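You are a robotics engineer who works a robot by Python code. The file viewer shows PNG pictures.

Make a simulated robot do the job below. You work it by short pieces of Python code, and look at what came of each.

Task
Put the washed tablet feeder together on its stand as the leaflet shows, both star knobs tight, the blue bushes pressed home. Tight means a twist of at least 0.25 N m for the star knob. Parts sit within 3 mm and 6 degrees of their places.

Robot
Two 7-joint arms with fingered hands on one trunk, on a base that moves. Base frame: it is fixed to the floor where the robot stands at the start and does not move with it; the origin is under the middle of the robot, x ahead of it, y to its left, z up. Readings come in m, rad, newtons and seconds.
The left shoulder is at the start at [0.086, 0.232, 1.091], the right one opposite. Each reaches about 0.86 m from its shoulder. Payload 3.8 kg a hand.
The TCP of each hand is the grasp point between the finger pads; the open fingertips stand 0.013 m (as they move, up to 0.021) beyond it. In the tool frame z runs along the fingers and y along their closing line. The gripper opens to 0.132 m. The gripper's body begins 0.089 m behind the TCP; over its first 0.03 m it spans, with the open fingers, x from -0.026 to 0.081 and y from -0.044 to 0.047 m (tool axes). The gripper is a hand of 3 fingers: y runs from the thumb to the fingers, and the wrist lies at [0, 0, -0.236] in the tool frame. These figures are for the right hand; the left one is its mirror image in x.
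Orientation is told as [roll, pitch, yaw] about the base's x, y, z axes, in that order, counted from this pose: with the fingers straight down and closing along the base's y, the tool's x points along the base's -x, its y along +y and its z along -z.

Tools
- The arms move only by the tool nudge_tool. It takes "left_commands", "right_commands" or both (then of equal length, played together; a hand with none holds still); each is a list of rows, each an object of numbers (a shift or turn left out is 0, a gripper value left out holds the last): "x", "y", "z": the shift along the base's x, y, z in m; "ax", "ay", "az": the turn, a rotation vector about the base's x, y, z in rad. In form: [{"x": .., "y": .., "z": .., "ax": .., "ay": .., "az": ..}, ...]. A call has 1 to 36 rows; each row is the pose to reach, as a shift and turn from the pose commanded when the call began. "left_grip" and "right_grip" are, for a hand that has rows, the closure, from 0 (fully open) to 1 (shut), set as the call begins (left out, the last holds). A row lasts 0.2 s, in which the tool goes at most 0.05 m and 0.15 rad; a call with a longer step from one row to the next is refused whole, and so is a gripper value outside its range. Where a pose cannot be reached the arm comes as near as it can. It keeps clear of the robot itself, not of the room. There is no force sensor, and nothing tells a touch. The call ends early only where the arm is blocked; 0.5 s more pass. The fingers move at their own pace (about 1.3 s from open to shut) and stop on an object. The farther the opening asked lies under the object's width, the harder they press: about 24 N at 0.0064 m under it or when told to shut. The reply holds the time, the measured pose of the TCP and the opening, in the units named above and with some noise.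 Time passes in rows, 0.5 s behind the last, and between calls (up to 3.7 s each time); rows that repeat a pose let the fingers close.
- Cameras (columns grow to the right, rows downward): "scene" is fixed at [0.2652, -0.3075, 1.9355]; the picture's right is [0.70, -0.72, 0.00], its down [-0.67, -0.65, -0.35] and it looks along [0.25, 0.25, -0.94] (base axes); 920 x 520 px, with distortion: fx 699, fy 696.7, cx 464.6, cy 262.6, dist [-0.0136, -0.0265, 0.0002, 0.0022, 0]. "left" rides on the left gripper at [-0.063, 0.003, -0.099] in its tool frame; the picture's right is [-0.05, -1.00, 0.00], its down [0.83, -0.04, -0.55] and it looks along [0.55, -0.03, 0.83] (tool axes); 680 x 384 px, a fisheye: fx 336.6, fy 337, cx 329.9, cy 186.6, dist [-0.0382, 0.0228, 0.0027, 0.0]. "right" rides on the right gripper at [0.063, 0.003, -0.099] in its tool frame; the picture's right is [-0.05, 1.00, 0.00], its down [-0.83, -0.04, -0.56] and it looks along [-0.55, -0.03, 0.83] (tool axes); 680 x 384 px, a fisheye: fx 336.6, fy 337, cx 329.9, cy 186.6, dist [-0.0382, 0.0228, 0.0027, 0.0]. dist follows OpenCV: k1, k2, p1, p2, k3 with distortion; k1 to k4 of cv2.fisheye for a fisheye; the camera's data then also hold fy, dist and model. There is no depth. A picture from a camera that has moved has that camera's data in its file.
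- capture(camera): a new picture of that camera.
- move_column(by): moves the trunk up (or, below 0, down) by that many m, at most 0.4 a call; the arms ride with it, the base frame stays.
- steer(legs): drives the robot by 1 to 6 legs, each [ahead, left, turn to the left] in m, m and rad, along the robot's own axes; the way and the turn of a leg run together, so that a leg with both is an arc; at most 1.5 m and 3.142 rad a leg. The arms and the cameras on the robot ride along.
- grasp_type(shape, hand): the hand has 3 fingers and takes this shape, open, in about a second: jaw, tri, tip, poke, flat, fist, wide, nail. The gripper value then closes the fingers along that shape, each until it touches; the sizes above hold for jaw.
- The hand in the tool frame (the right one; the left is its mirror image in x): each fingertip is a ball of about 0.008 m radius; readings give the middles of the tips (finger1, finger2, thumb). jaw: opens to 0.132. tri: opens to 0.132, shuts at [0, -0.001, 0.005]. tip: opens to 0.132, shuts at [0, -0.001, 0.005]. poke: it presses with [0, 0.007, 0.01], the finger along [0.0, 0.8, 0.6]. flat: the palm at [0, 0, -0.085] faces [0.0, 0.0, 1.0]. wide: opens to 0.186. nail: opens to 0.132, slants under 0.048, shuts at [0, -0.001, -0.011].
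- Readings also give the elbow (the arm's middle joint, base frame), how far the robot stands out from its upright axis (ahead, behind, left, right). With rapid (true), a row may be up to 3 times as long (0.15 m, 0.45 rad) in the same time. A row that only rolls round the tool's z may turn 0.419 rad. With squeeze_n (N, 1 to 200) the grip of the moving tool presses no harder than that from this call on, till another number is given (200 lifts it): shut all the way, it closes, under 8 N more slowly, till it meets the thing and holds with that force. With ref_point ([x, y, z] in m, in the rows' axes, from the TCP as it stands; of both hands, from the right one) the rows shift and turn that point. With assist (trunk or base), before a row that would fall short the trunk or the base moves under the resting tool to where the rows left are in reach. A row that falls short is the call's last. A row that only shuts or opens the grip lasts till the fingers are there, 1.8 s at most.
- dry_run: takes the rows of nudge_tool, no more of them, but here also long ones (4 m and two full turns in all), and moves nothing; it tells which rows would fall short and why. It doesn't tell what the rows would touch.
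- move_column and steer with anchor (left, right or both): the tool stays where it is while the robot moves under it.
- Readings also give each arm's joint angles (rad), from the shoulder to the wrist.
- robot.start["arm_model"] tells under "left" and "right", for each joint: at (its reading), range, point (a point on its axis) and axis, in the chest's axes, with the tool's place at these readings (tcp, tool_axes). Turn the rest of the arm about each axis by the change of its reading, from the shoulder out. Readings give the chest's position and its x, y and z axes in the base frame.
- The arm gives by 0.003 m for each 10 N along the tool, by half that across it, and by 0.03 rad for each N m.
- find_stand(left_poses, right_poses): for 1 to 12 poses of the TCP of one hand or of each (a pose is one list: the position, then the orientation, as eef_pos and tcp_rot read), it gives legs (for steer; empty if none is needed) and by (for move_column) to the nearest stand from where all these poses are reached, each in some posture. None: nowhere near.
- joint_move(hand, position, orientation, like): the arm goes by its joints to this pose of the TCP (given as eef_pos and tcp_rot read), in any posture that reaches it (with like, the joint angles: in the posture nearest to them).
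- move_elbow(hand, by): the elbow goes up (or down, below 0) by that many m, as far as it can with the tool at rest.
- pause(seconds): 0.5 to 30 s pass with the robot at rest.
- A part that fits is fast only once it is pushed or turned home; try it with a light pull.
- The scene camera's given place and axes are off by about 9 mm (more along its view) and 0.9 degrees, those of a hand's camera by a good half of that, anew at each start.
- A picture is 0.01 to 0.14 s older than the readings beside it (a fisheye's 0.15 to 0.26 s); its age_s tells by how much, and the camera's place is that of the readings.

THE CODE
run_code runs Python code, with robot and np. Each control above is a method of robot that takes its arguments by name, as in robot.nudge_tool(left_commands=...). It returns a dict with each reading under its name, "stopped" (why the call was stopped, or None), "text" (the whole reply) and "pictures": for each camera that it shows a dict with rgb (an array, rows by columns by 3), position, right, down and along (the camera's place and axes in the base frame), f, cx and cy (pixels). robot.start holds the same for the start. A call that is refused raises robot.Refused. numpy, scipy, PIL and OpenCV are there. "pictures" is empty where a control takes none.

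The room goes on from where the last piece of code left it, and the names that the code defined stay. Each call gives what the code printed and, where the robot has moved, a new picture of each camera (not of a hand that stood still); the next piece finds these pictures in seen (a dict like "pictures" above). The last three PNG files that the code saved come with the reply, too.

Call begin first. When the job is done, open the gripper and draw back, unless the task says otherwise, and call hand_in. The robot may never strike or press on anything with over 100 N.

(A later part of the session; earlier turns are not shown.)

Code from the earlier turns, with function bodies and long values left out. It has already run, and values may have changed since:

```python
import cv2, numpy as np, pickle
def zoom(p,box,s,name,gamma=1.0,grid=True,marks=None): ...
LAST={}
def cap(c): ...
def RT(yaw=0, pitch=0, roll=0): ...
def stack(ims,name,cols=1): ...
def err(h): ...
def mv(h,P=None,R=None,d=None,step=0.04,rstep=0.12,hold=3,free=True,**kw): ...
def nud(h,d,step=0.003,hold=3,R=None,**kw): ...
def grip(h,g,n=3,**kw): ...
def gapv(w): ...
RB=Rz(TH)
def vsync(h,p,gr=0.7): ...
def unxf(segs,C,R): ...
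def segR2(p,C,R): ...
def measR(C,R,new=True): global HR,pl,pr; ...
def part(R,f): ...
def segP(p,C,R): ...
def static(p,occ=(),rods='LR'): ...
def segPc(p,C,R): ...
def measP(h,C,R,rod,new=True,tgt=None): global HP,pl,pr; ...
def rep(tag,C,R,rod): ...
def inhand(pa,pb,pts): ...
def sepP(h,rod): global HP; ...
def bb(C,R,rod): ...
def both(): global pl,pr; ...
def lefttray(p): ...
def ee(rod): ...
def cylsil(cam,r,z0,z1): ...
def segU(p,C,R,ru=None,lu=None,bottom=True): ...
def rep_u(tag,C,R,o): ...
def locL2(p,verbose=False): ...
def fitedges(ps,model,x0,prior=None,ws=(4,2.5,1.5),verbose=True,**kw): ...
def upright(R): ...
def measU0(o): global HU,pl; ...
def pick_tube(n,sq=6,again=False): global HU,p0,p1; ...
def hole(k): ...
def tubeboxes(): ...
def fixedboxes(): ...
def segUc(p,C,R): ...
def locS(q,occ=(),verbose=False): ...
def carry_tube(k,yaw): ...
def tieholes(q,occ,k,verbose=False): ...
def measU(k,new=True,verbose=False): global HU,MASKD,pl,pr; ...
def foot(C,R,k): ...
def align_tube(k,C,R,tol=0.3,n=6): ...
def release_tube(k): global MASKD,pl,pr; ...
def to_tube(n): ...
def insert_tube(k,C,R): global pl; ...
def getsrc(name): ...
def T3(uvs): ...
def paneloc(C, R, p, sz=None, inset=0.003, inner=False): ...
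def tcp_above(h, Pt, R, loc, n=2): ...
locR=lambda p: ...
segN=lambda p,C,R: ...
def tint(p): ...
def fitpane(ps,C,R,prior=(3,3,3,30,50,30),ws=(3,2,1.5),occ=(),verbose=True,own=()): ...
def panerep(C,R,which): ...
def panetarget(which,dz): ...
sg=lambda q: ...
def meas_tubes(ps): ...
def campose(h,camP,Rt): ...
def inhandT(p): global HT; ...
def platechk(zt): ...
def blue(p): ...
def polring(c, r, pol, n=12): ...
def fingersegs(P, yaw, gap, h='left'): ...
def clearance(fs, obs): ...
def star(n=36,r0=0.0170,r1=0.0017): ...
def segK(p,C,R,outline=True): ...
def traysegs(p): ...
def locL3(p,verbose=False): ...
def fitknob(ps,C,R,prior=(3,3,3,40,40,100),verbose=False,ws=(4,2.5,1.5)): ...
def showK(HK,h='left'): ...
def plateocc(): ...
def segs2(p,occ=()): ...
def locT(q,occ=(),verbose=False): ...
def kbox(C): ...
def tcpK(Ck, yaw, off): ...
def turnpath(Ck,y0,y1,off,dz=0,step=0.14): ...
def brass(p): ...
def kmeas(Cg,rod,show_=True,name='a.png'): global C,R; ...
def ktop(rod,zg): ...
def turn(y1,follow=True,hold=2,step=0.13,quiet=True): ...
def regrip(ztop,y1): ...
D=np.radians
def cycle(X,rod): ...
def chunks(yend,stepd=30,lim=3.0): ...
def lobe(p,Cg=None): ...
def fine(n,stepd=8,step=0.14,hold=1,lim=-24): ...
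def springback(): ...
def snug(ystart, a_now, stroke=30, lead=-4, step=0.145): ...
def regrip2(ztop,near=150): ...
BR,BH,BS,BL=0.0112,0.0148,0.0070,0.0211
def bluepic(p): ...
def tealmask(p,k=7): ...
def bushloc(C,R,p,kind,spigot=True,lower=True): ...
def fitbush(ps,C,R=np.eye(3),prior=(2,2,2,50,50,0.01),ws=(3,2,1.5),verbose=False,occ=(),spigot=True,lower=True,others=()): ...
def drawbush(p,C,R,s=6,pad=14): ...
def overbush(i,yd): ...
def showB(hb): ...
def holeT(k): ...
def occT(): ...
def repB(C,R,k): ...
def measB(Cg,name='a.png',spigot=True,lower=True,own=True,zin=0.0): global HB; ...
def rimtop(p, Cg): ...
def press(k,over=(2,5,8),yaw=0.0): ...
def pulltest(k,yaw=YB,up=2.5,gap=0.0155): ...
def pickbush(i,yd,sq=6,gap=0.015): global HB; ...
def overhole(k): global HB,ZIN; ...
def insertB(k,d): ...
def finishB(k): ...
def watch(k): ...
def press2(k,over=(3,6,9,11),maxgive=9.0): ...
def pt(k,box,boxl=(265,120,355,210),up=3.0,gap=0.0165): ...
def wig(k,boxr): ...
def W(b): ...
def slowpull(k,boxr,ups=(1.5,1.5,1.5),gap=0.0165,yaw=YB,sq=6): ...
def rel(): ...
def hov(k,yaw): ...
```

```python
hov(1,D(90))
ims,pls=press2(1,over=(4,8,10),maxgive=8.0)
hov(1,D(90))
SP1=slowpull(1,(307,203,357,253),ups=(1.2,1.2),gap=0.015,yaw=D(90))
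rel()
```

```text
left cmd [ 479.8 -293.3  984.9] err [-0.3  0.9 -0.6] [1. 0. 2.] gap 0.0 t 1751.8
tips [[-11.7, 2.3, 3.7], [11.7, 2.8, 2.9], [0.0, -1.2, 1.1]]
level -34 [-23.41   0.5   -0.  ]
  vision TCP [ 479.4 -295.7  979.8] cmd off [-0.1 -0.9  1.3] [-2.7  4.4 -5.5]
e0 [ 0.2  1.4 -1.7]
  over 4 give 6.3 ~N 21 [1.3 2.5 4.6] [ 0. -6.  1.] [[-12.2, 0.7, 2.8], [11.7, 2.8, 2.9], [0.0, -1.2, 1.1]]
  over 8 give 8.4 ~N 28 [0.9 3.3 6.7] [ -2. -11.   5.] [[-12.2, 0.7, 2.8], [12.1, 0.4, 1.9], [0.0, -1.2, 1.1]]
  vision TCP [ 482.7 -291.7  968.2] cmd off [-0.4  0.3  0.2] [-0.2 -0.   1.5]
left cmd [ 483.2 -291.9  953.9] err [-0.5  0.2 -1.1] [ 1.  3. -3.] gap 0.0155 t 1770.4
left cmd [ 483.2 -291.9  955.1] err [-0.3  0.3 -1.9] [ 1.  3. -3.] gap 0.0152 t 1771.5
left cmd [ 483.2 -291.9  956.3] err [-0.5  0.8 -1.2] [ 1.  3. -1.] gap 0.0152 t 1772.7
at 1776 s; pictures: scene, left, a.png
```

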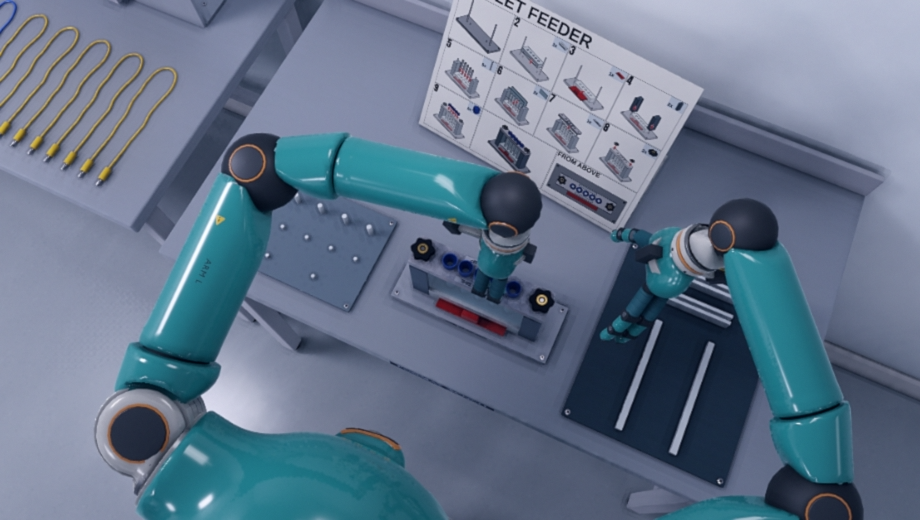

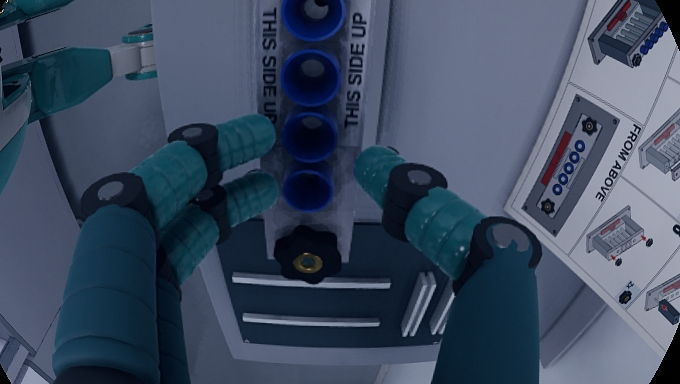

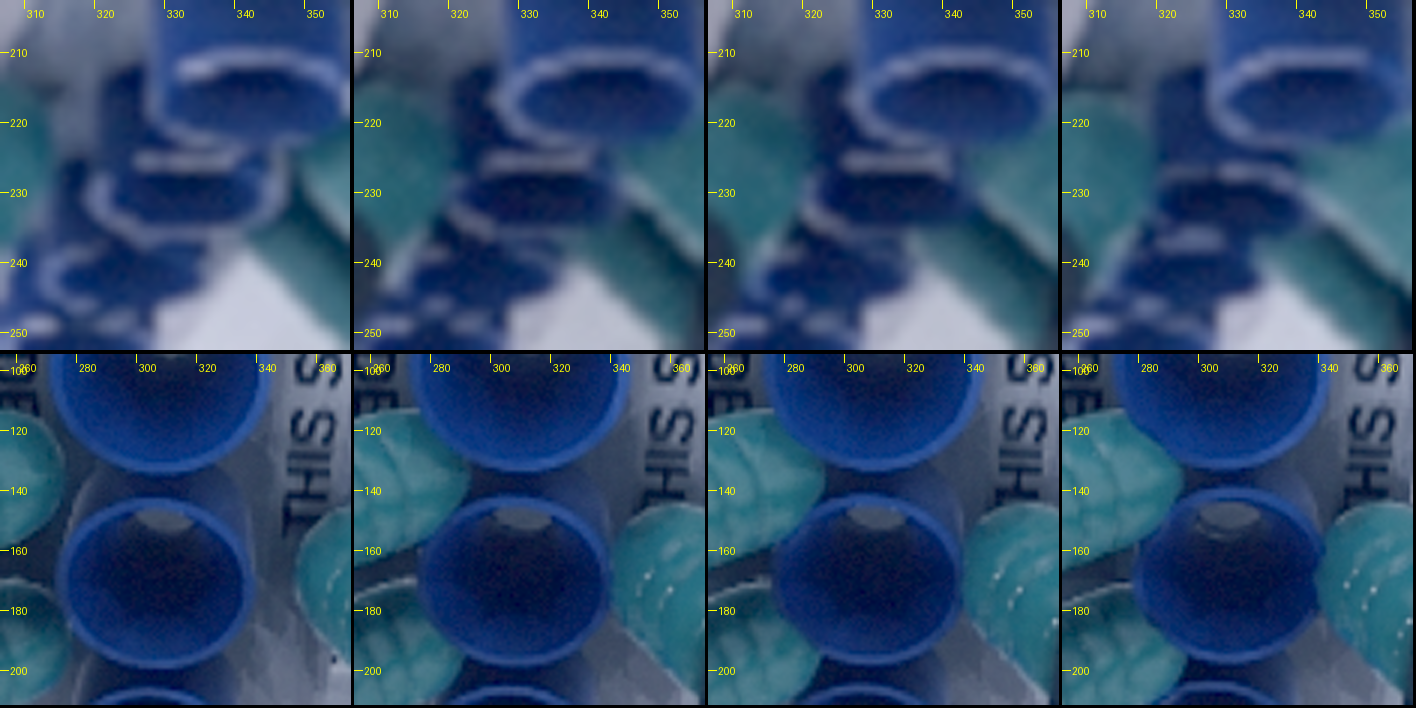

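```python
def press3(k,over=(4,8,11)):
    Ct=holeT(k)+[0,0,BH]; Rr=RT(0.0)
    mid=np.array([0.0,0.0024,0.00365])
    Pc=Ct-RB.T@Rr@mid+[0,0,0.008]
    mv('left',Pc+[0,0,0.025],Rr,grip=1.0,squeeze_n=200,quiet=True)
    mv('left',Pc+[0,0,0.014],Rr,quiet=True)
    q=locT(cap('left'),occT()+[(Ct,np.eye(3),(0.023,0.023,0.015))]); vsync('left',q)
    mv('left',Pc+[0,0,0.003],Rr,step=0.004,free=False,quiet=True)
    e0=err('left')[0]; print('e0',e0.round(1))
    ims=[cap('right')]
    for o in over:
        mv('left',Pc-[0,0,o/1000],Rr,step=0.001,free=False,quiet=True); e,er=err('left')
        print('  over',o,'give',round(e[2]-e0[2],1),'~N',round((e[2]-e0[2])/0.3),e.round(1),er.round(0),np.round(np.array(LAST['left_fingertips'])*1000,1).tolist())
        if e[2]-e0[2]>11: break
    robot.pause(seconds=1.0)
    ims.append(cap('right')); pl_=cap('left')
    mv('left',Pc+[0,0,0.002],Rr,step=0.0015,free=False,quiet=True)
    mv('left',Pc+[0,0,0.025],Rr,step=0.006,free=False,quiet=True)
    ims.append(cap('right'))
    return ims,pl_
hov(0,D(90))
mv('left',holeT(0)+[0,0,0.055],RT(0.0),quiet=True)
grip('left',1.0,n=9,squeeze_n=200)
out=[]
for k,box in ((0,(305,185,375,255)),(1,(297,198,367,268)),(2,(290,208,360,278))):
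    print('k',k)
    ims,pl_=press3(k)
    out+=[zoom(x,box,5,None,gamma=0.6) for x in ims]+[zoom(pl_,(240,90,415,265),2,None,gamma=0.6)]
stack(out,'a.png',4)
```

```text
left cmd [ 479.8 -318.8  993.2] err [ 0.3 -1.1 -0.4] [ 2. -1. -0.] gap 0.0 t 1783.3
k 0
  vision TCP [ 480.6 -322.3  979.6] cmd off [ 0.7 -1.2  0.5] [ 1.6  4.1 -0.8]
e0 [-1.2  2.3 -1.7]
  over 4 give 5.7 ~N 19 [-0.2  1.6  4. ] [-7. -9.  1.] [[-11.6, 2.2, 3.6], [12.6, 3.3, 3.4], [-0.2, 0.0, 1.9]]
  over 8 give 8.2 ~N 27 [-0.1  2.6  6.5] [-4. -9.  2.] [[-12.1, 1.1, 2.9], [12.6, 3.3, 3.4], [-0.2, 0.0, 1.9]]
  over 11 give 10.9 ~N 36 [-0.1  2.9  9.2] [ -7. -10.   4.] [[-12.1, 1.1, 2.9], [12.0, 1.9, 2.2], [-0.2, 0.0, 1.9]]
k 1
  vision TCP [ 479.4 -294.8  978.1] cmd off [-0.4 -0.1 -0.7] [-5.2  0.7 -0.6]
e0 [-0.9 -0.1 -0.8]
  over 4 give 4.1 ~N 14 [-0.6  2.3  3.3] [ 2. -2.  1.] [[-12.0, 1.8, 3.1], [12.3, 2.8, 3.3], [-0.2, 0.0, 1.9]]
  over 8 give 7.9 ~N 26 [-0.6  2.5  7.1] [ 3. -5. -1.] [[-12.0, 1.8, 3.1], [12.3, 2.8, 3.3], [-0.2, 0.0, 1.9]]
  over 11 give 10.5 ~N 35 [-1.   2.3  9.7] [ 1. -7. -1.] [[-11.7, 0.3, 2.9], [12.2, 2.0, 3.4], [0.1, -0.2, 0.4]]
k 2
  vision TCP [ 480.  -267.4  978.2] cmd off [-0.1  0.8 -0.6] [ 1.5  2.  -1. ]
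e0 [-0.3  0.7  1.5]
  over 4 give 1.8 ~N 6 [0.5 0.1 3.3] [ 1. -6.  1.] [[-12.0, 0.3, 3.1], [12.0, 3.5, 2.8], [-0.1, 0.4, 1.7]]
  over 8 give 5.3 ~N 18 [0.5 0.4 6.8] [ 1. -8.  2.] [[-11.7, 0.3, 3.3], [12.2, 2.0, 3.5], [-0.5, 0.4, 0.9]]
  over 11 give 7.8 ~N 26 [-0.1  1.1  9.3] [ 0. -8.  2.] [[-11.7, 0.3, 3.3], [12.7, 2.2, 1.3], [-0.5, 0.4, 0.9]]
at 1825 s; pictures: scene, left, a.png
```

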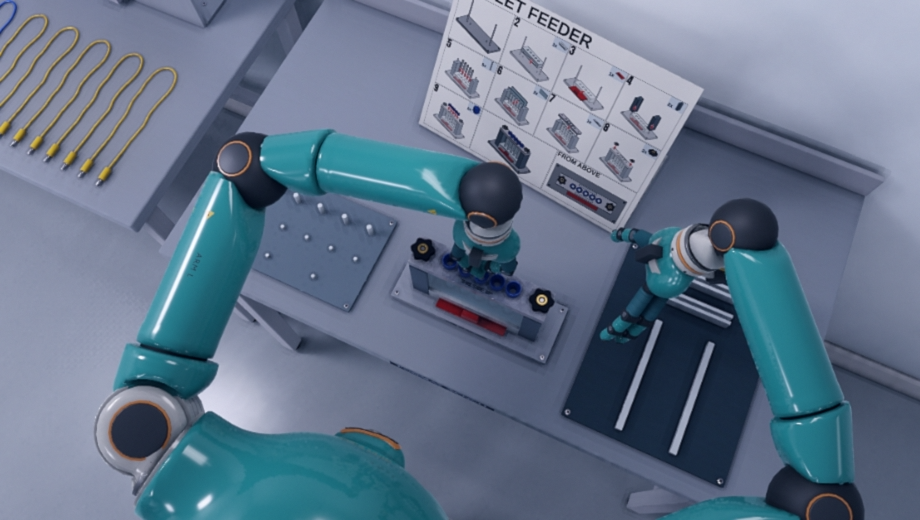

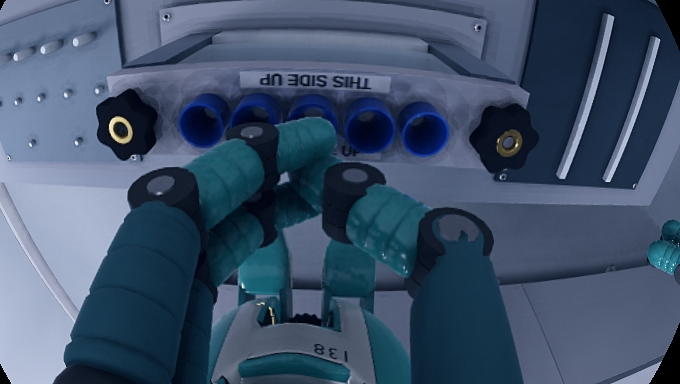

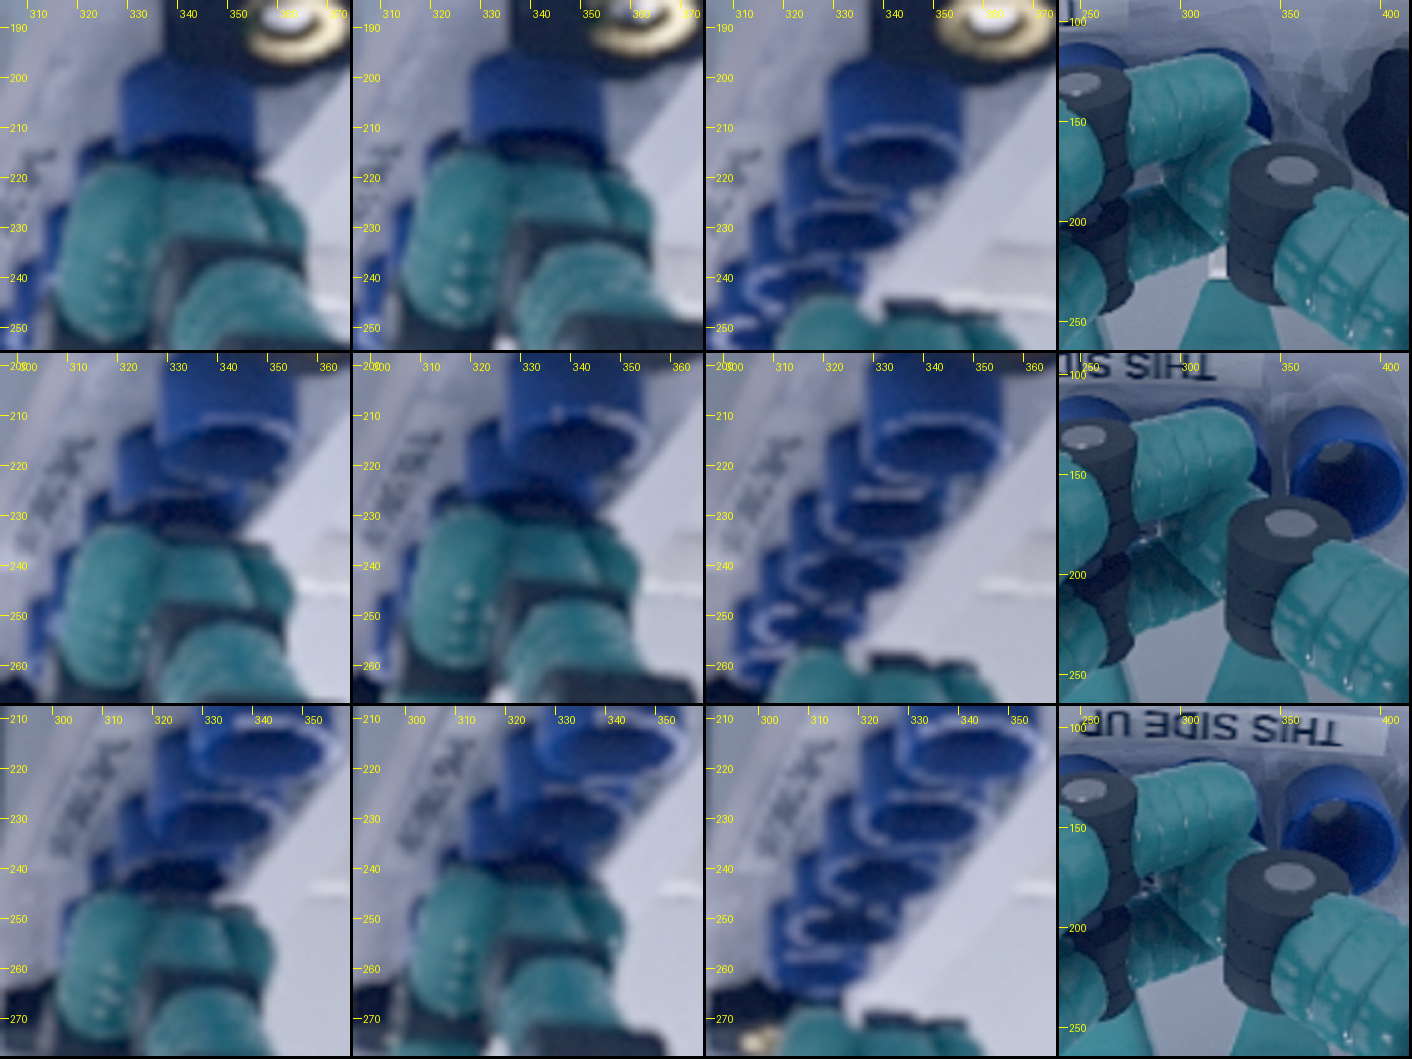

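```python
out=[]
for k,box in ((3,(285,215,355,285)),(4,(280,220,350,290))):
    print('k',k)
    ims,pl_=press3(k)
    out+=[zoom(x,box,5,None,gamma=0.6) for x in ims]+[zoom(pl_,(240,90,415,265),2,None,gamma=0.6)]
stack(out,'a.png',4)
```

```text
k 3
  vision TCP [ 480.8 -243.8  979.4] cmd off [ 0.9 -1.   0.6] [3.  2.2 0.5]
e0 [-1.4  0.2 -0.7]
  over 4 give 4.1 ~N 14 [-0.7  0.9  3.4] [ 0. -9.  3.] [[-11.8, -0.1, 2.7], [11.6, 2.1, 3.4], [0.8, 1.1, 0.9]]
  over 8 give 7.7 ~N 26 [-0.7  1.1  7. ] [  0. -11.   3.] [[-11.8, -0.1, 2.7], [12.1, 2.2, 2.1], [0.8, 1.1, 0.9]]
  over 11 give 10.6 ~N 35 [-1.4  1.5  9.9] [ -1. -11.   3.] [[-12.2, -0.1, 2.3], [12.1, 2.2, 2.1], [0.8, 1.1, 0.9]]
k 4
  vision TCP [ 479.5 -216.7  979.5] cmd off [-0.6 -0.   0.7] [ 0.1 -1.7  0.6]
e0 [-0.1  2.6 -0.8]
  over 4 give 3.8 ~N 13 [0.2 0.7 3. ] [-6. -3.  2.] [[-10.8, -0.6, 3.3], [12.2, 2.1, 2.7], [0.8, 1.1, 0.9]]
  over 8 give 6.8 ~N 23 [0.5 0.4 6. ] [-6. -4.  2.] [[-10.8, -0.6, 3.3], [11.5, 2.1, 1.9], [0.8, 1.1, 0.9]]
  over 11 give 9.5 ~N 32 [0.5 0.5 8.7] [-5. -7.  5.] [[-11.9, 0.1, 2.7], [11.5, 2.1, 1.9], [0.8, 1.1, 0.9]]
at 1851 s; pictures: scene, left, a.png
```

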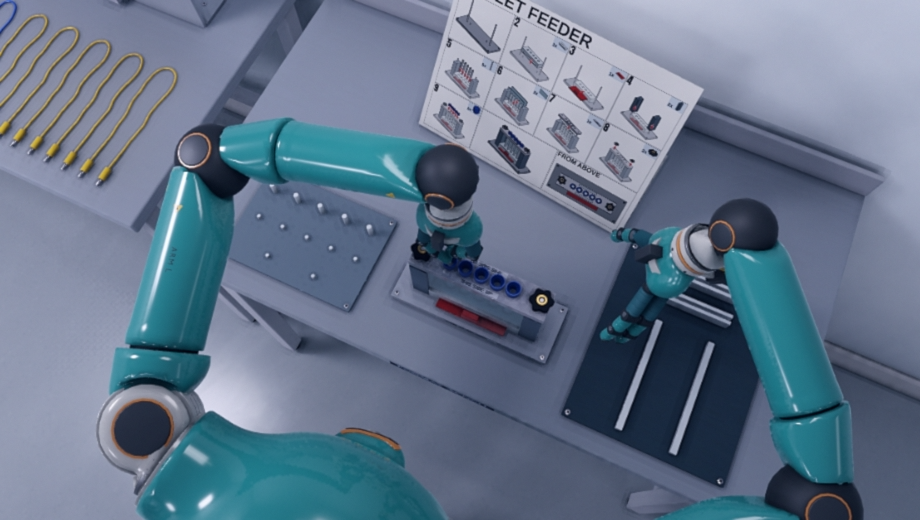

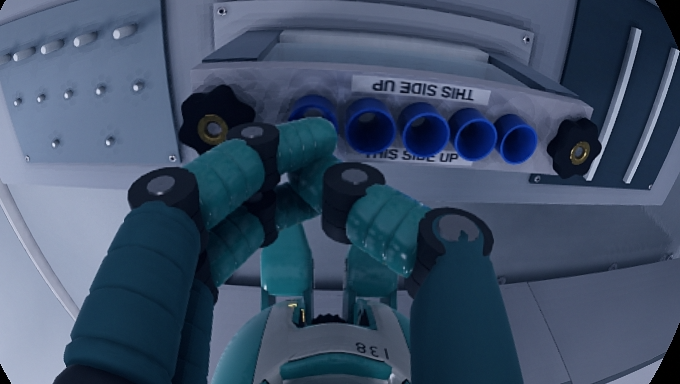

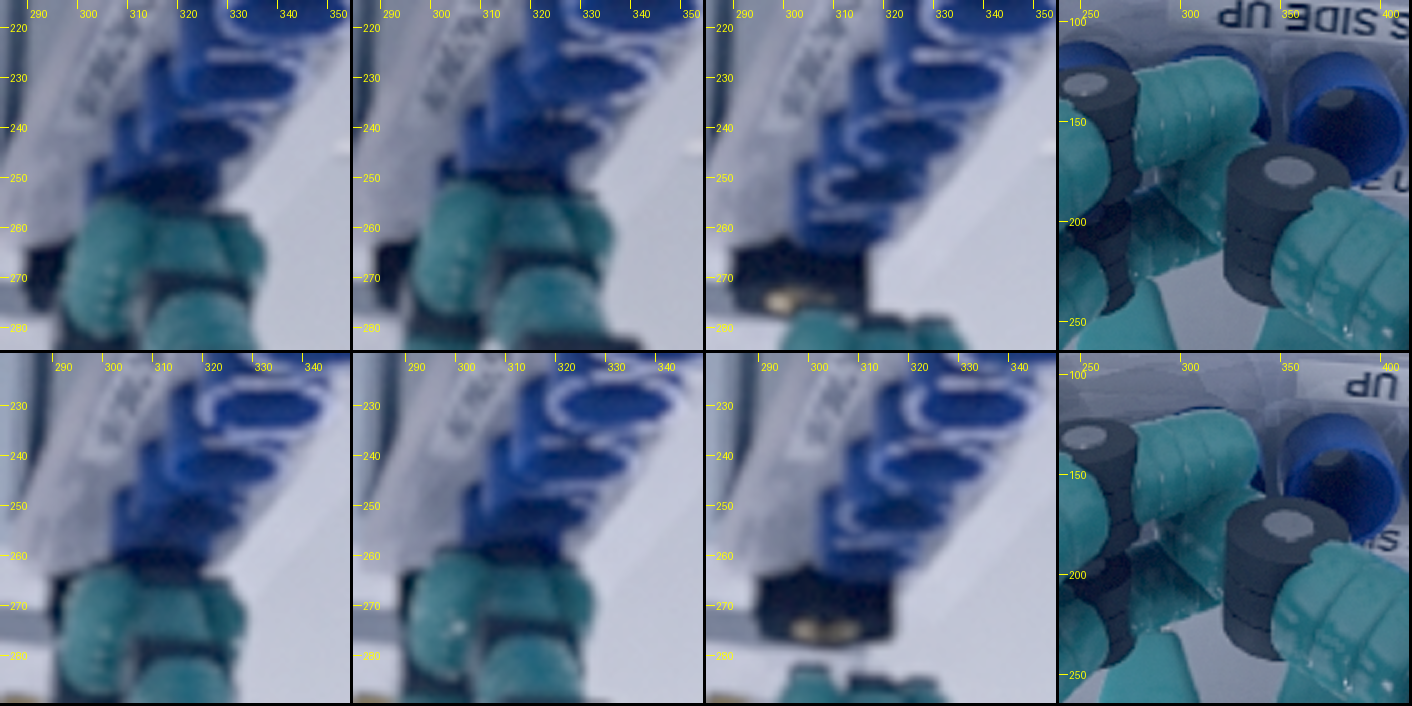

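```python
def gentle(k,boxr,yaw=D(90),sq=1.5,ups=(1.2,1.2,1.2)):
    Rr=RT(yaw); Ct=holeT(k)+[0,0,BH]; Pg=Ct-RB.T@Rr@np.array([0.0005,0.0034,0])+[0,0,0.0003]
    mv('left',Pg+[0,0,0.03],Rr,grip=gapv(0.027),squeeze_n=20,quiet=True)
    mv('left',Pg+[0,0,0.014],Rr,step=0.006,quiet=True)
    q=locT(cap('left'),occT()+[(Ct,np.eye(3),(0.023,0.023,0.015))]); vsync('left',q)
    mv('left',Pg,Rr,step=0.004,free=False,quiet=True)
    rs=[cap('right')]; ls=[cap('left')]
    grip('left',gapv(0.0125),n=14,squeeze_n=sq); rs.append(cap('right')); ls.append(cap('left'))
    print(np.round(np.array(LAST['left_fingertips'])*1000,1).tolist())
    for u in ups:
        nud('left',(0,0,u),step=0.0007); rs.append(cap('right')); ls.append(cap('left'))
    print(np.round(np.array(LAST['left_fingertips'])*1000,1).tolist())
    grip('left',gapv(0.027),n=8,quiet=True)
    nud('left',(0,0,22),step=0.005,quiet=True)
    n=len(rs)
    stack([zoom(x,boxr,7,None,gamma=0.55) for x in rs]+[zoom(x,(255,100,372,217),3,None,gamma=0.55) for x in ls],'a.png',n)
    return rs,ls
hov(4,0.0); hov(1,D(90))
G1=gentle(1,(307,203,357,253))
```

```text
vision TCP [ 483.1 -291.4  967.5] cmd off [0.1 0.5 0.4] [-0.   3.3  0.7]
left cmd [ 483.2 -291.9  953.4] err [ 0.1 -1.   0.1] [ 5. -7.  6.] gap 0.0154 t 1863.1
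[[-12.0, 14.8, 5.8], [12.0, 15.7, 5.5], [0.8, -15.9, 3.7]]
left cmd [ 483.2 -291.9  954.6] err [-1.3 -0.  -0.9] [ 5. -7.  6.] gap 0.0153 t 1864.2
left cmd [ 483.2 -291.9  955.8] err [ 1.1  0.1 -1.4] [ 5. -7.  6.] gap 0.0155 t 1865.3
left cmd [ 483.2 -291.9  957. ] err [ 0.8  0.5 -1.8] [ 5. -3.  7.] gap 0.0155 t 1866.4
[[-12.0, 14.8, 5.8], [12.0, 15.7, 5.5], [0.8, -15.9, 3.7]]
at 1870 s; pictures: scene, left, a.png
```

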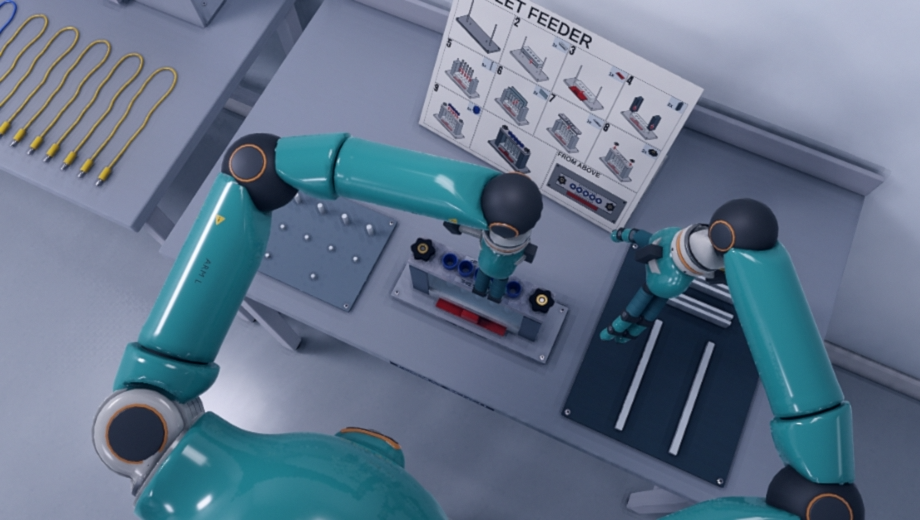

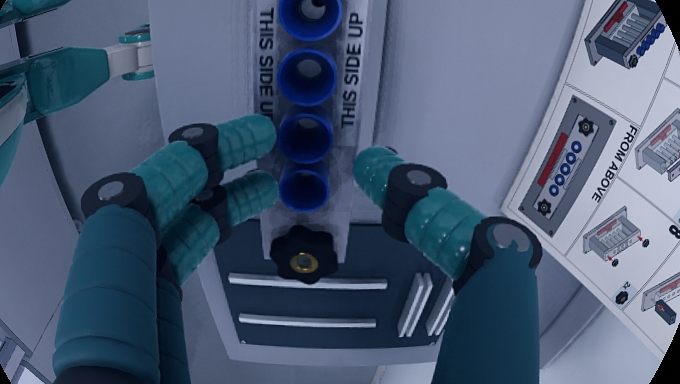

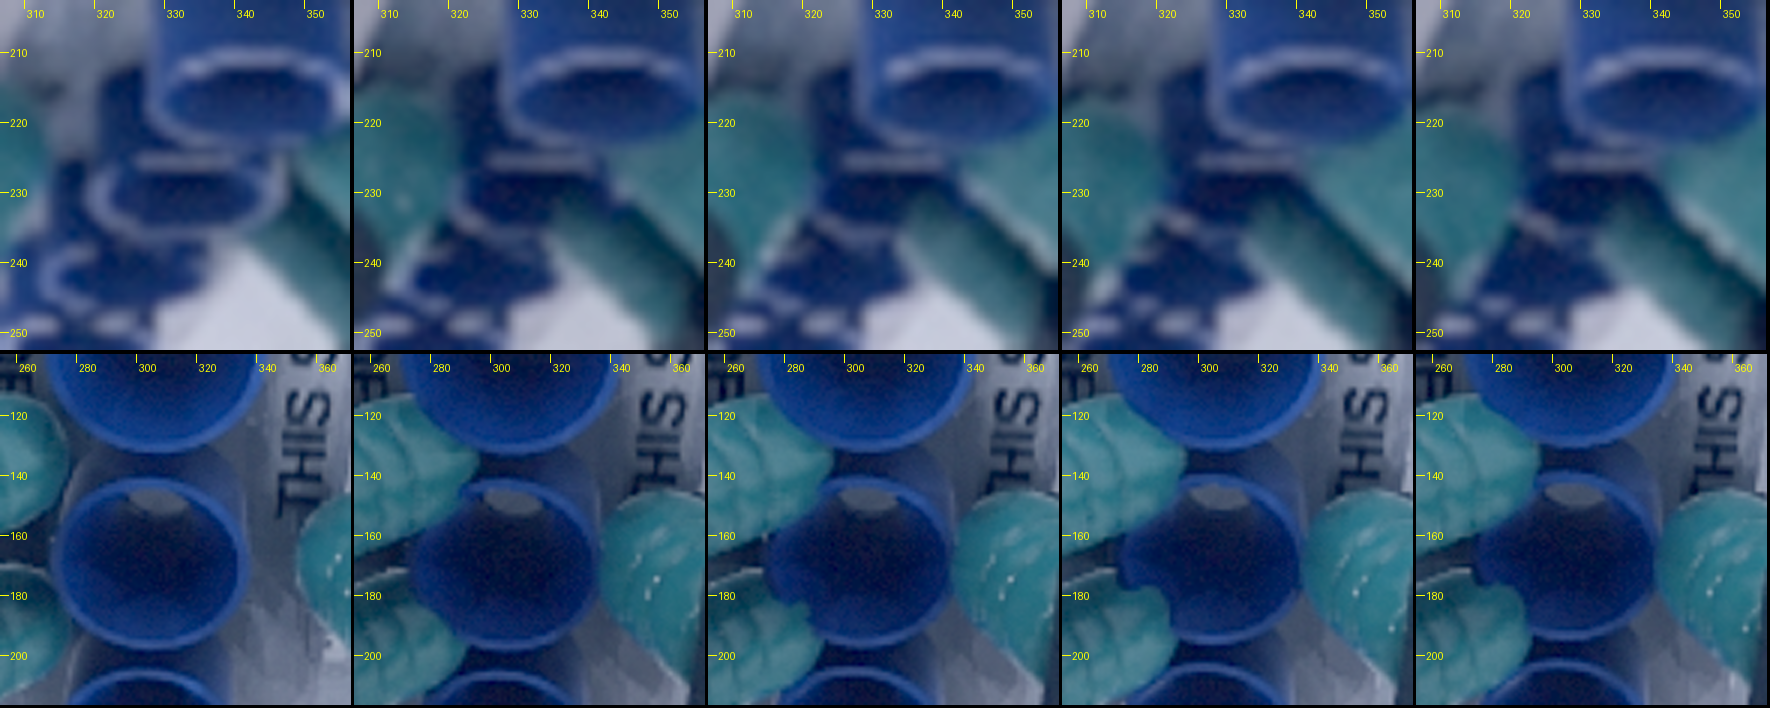

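```python
hov(0,D(95))
G0=gentle(0,(318,185,368,235),yaw=D(95),ups=(1.2,1.2))
```

```text
vision TCP [ 484.3 -318.3  966.6] cmd off [ 1.2 -0.7 -0.6] [ 2.2 -2.   3.2]
left cmd [ 483.1 -317.7  953.4] err [-0.5  0.2  0.5] [ 4. -3.  3.] gap 0.0154 t 1878.8
[[-11.9, 15.6, 5.1], [12.1, 16.9, 5.1], [0.3, -16.2, 4.7]]
left cmd [ 483.1 -317.7  954.6] err [ 0.1  0.1 -1.4] [ 4. -3.  3.] gap 0.0151 t 1879.9
left cmd [ 483.1 -317.7  955.8] err [-1.4 -1.3 -1. ] [ 2. -3.  3.] gap 0.0151 t 1881.0
[[-11.9, 15.6, 5.1], [12.1, 16.9, 5.1], [0.3, -16.2, 4.7]]
at 1885 s; pictures: scene, left, a.png
```

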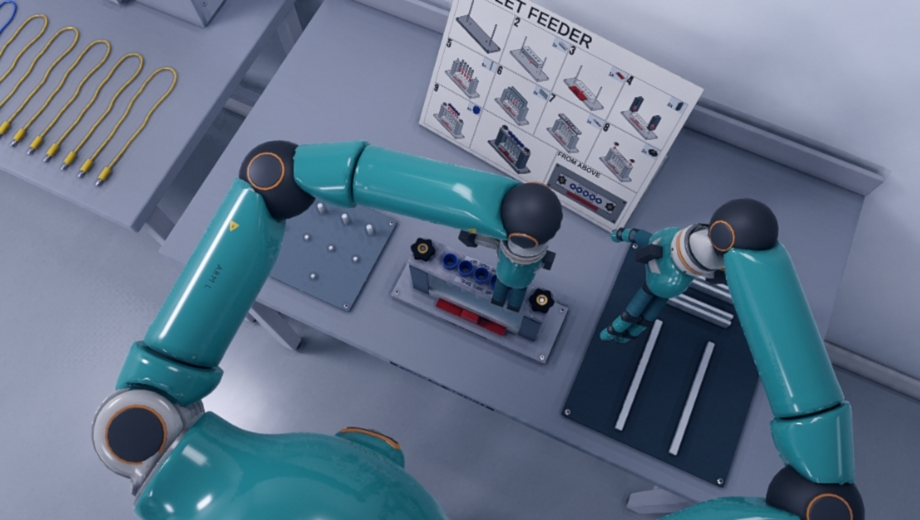

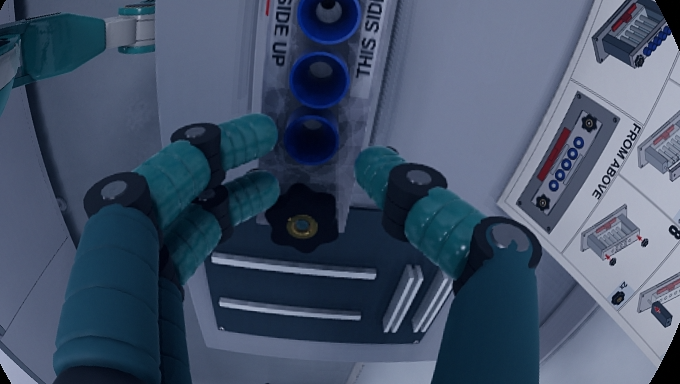

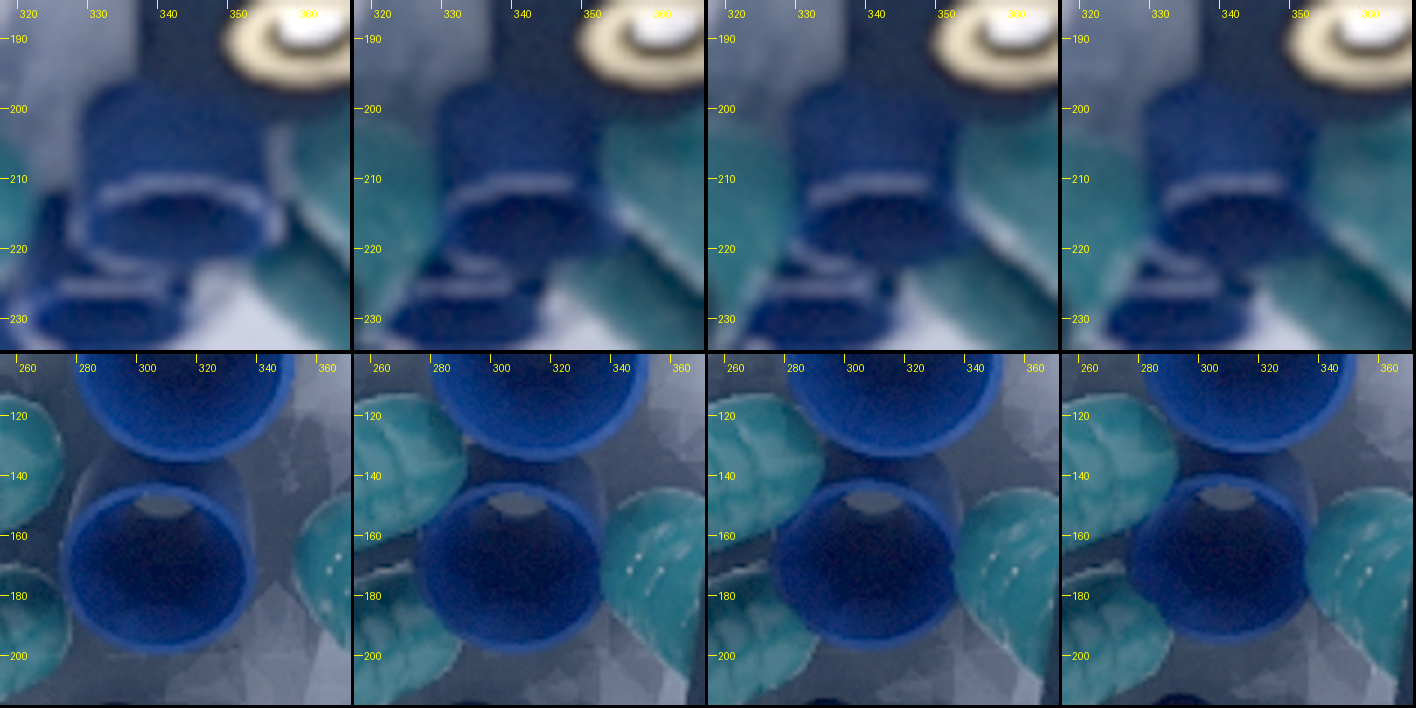

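```python
hov(4,D(85))
G4=gentle(4,(288,230,338,280),yaw=D(85),ups=(1.2,1.2))
```

```text
vision TCP [ 482.6 -213.9  968. ] cmd off [-0.6  0.3  0.4] [-2.  -2.  -0.8]
left cmd [ 483.7 -214.2  953.4] err [-0.3  0.8  0.6] [-1. -4. -0.] gap 0.0165 t 1894.0
[[-12.3, 16.3, 6.3], [11.9, 15.8, 4.8], [-0.2, -16.5, 3.4]]
left cmd [ 483.7 -214.2  954.6] err [-0.6 -0.2  0.1] [-1. -4. -0.] gap 0.0165 t 1895.1
left cmd [ 483.7 -214.2  955.8] err [ 0.  -0.2 -0.3] [-1. -4. -0.] gap 0.0164 t 1896.2
[[-12.3, 16.3, 6.3], [11.9, 15.8, 4.8], [-0.2, -16.5, 3.4]]
at 1900 s; pictures: scene, left, a.png
```

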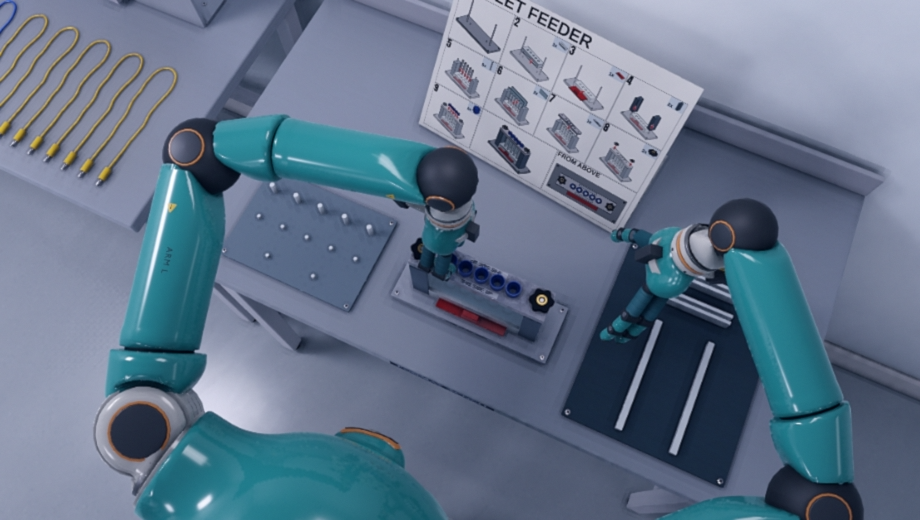

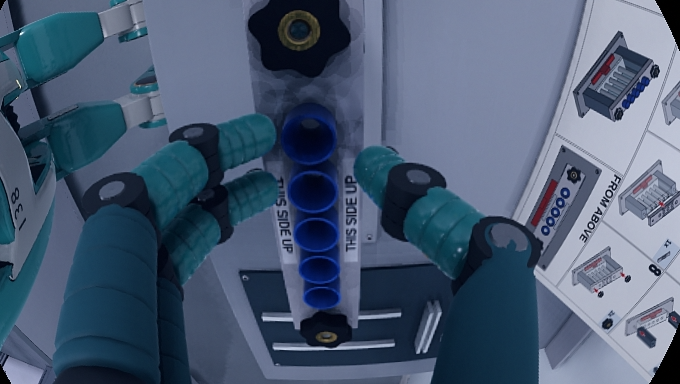

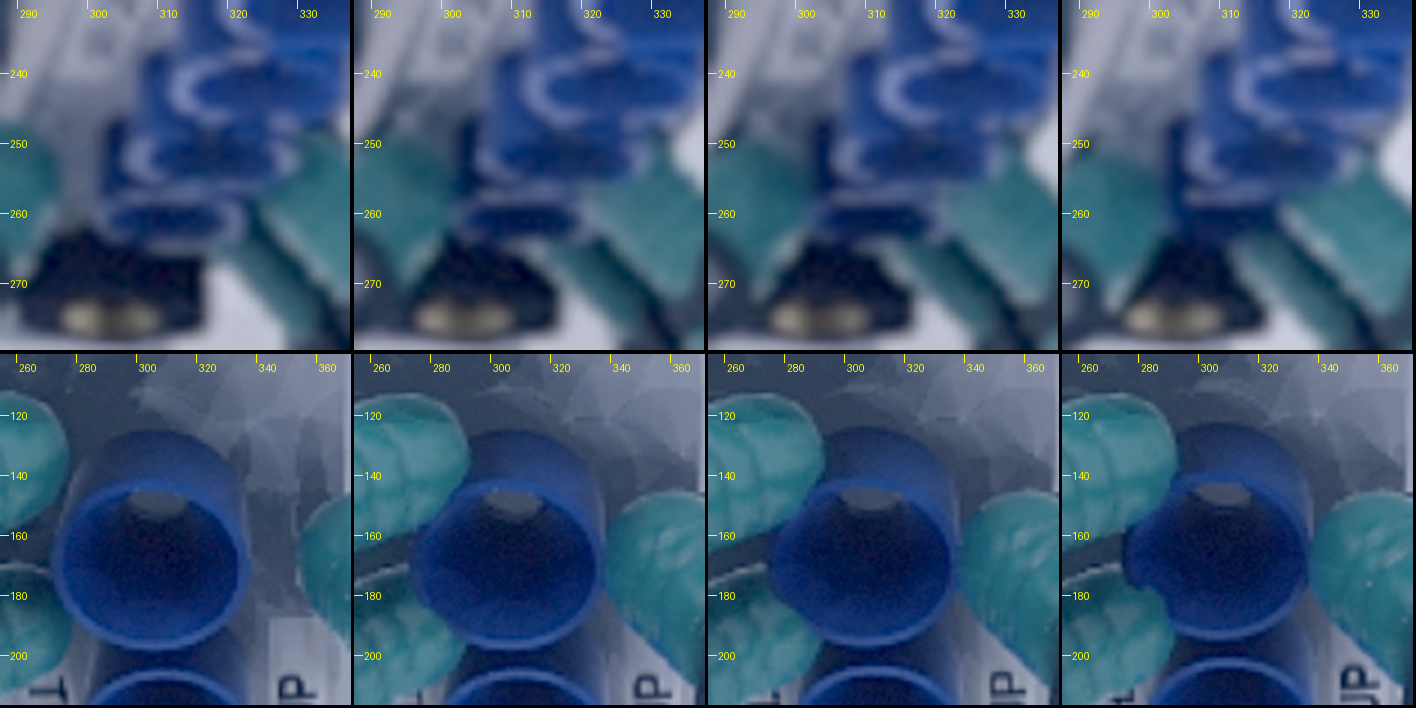

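```python
hov(3,D(90))
G3=gentle(3,(293,225,343,275),ups=(1.2,1.2))
```

```text
vision TCP [ 484.  -238.9  967.7] cmd off [0.4 1.  0.3] [-3.7  0.9  1.9]
left cmd [ 483.5 -240.   953.4] err [ 0.1 -0.9 -1.4] [-2. -0.  0.] gap 0.0153 t 1908.4
[[-11.3, 15.8, 5.0], [12.2, 15.4, 5.0], [-0.6, -13.5, 4.7]]
left cmd [ 483.5 -240.   954.6] err [-0.5  0.1 -1.7] [-4. -0.  0.] gap 0.0153 t 1909.5
left cmd [ 483.5 -240.   955.8] err [ 0.  -1.2 -1.4] [-2. -0.  0.] gap 0.0153 t 1910.6
[[-11.3, 15.8, 5.0], [12.2, 15.4, 5.0], [-0.6, -13.5, 4.7]]
at 1915 s; pictures: scene, left, a.png
```

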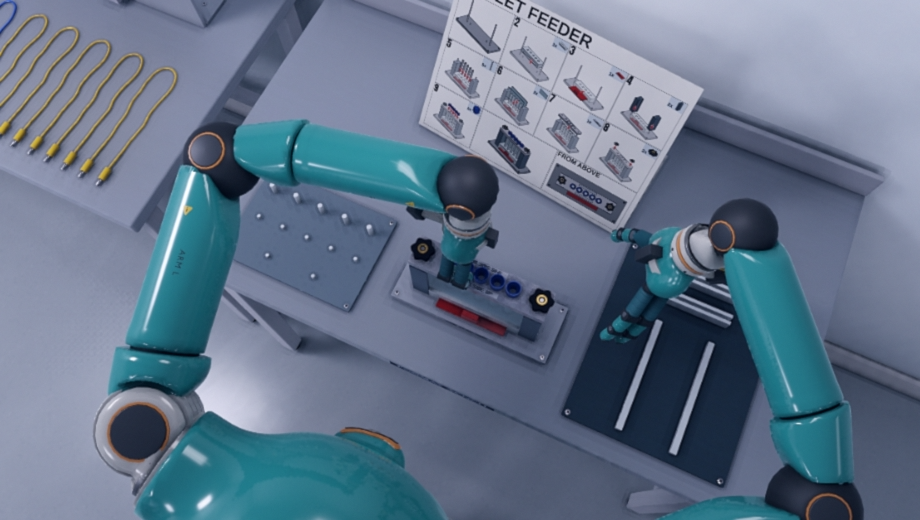

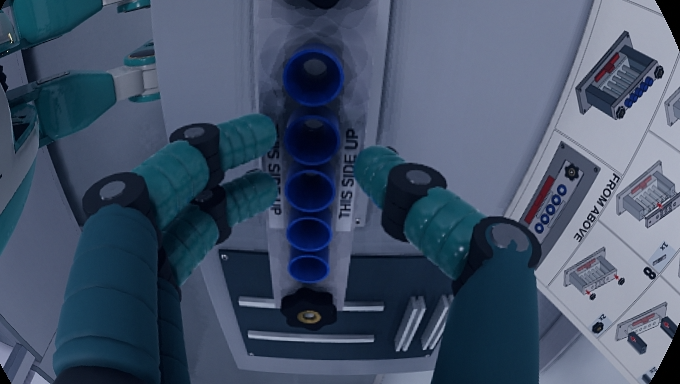

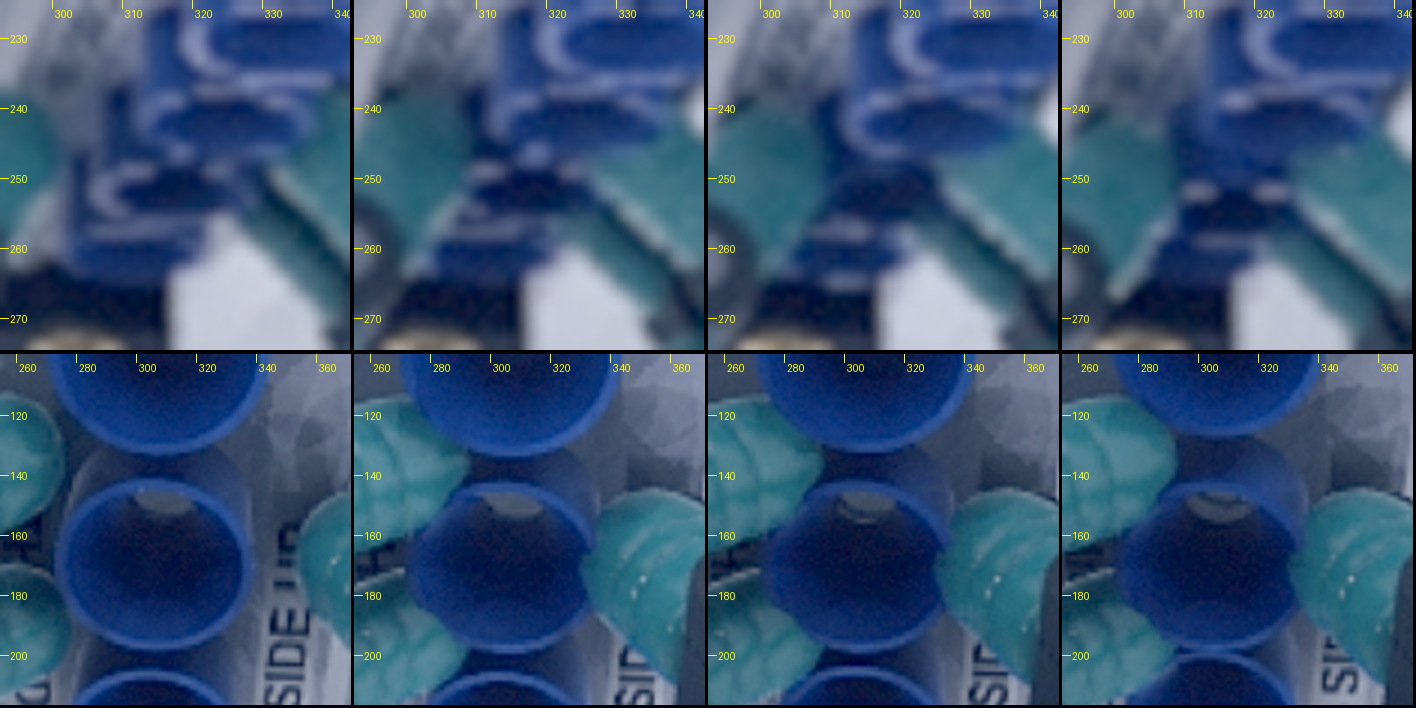

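```python
hov(2,D(90))
G2=gentle(2,(299,215,349,265),ups=(1.2,1.2))
```

```text
vision TCP [ 483.4 -266.9  968.5] cmd off [-0.1 -0.9  1. ] [-1.8  0.3 -1. ]
left cmd [ 483.4 -266.   953.4] err [-0.5  0.6  0.4] [-1.  0. -1.] gap 0.0118 t 1922.7
[[-12.8, 14.2, 5.0], [12.3, 14.7, 5.3], [-0.6, -14.6, 3.9]]
left cmd [ 483.4 -266.   954.6] err [-0.5  0.5 -0.8] [-1.  2. -1.] gap 0.0118 t 1923.8
left cmd [ 483.4 -266.   955.8] err [-0.3 -0.8 -1.3] [-1.  2. -1.] gap 0.0096 t 1924.9
[[-11.8, 13.5, 6.4], [12.3, 14.7, 5.3], [0.5, -13.6, 5.2]]
at 1929 s; pictures: scene, left, a.png
```

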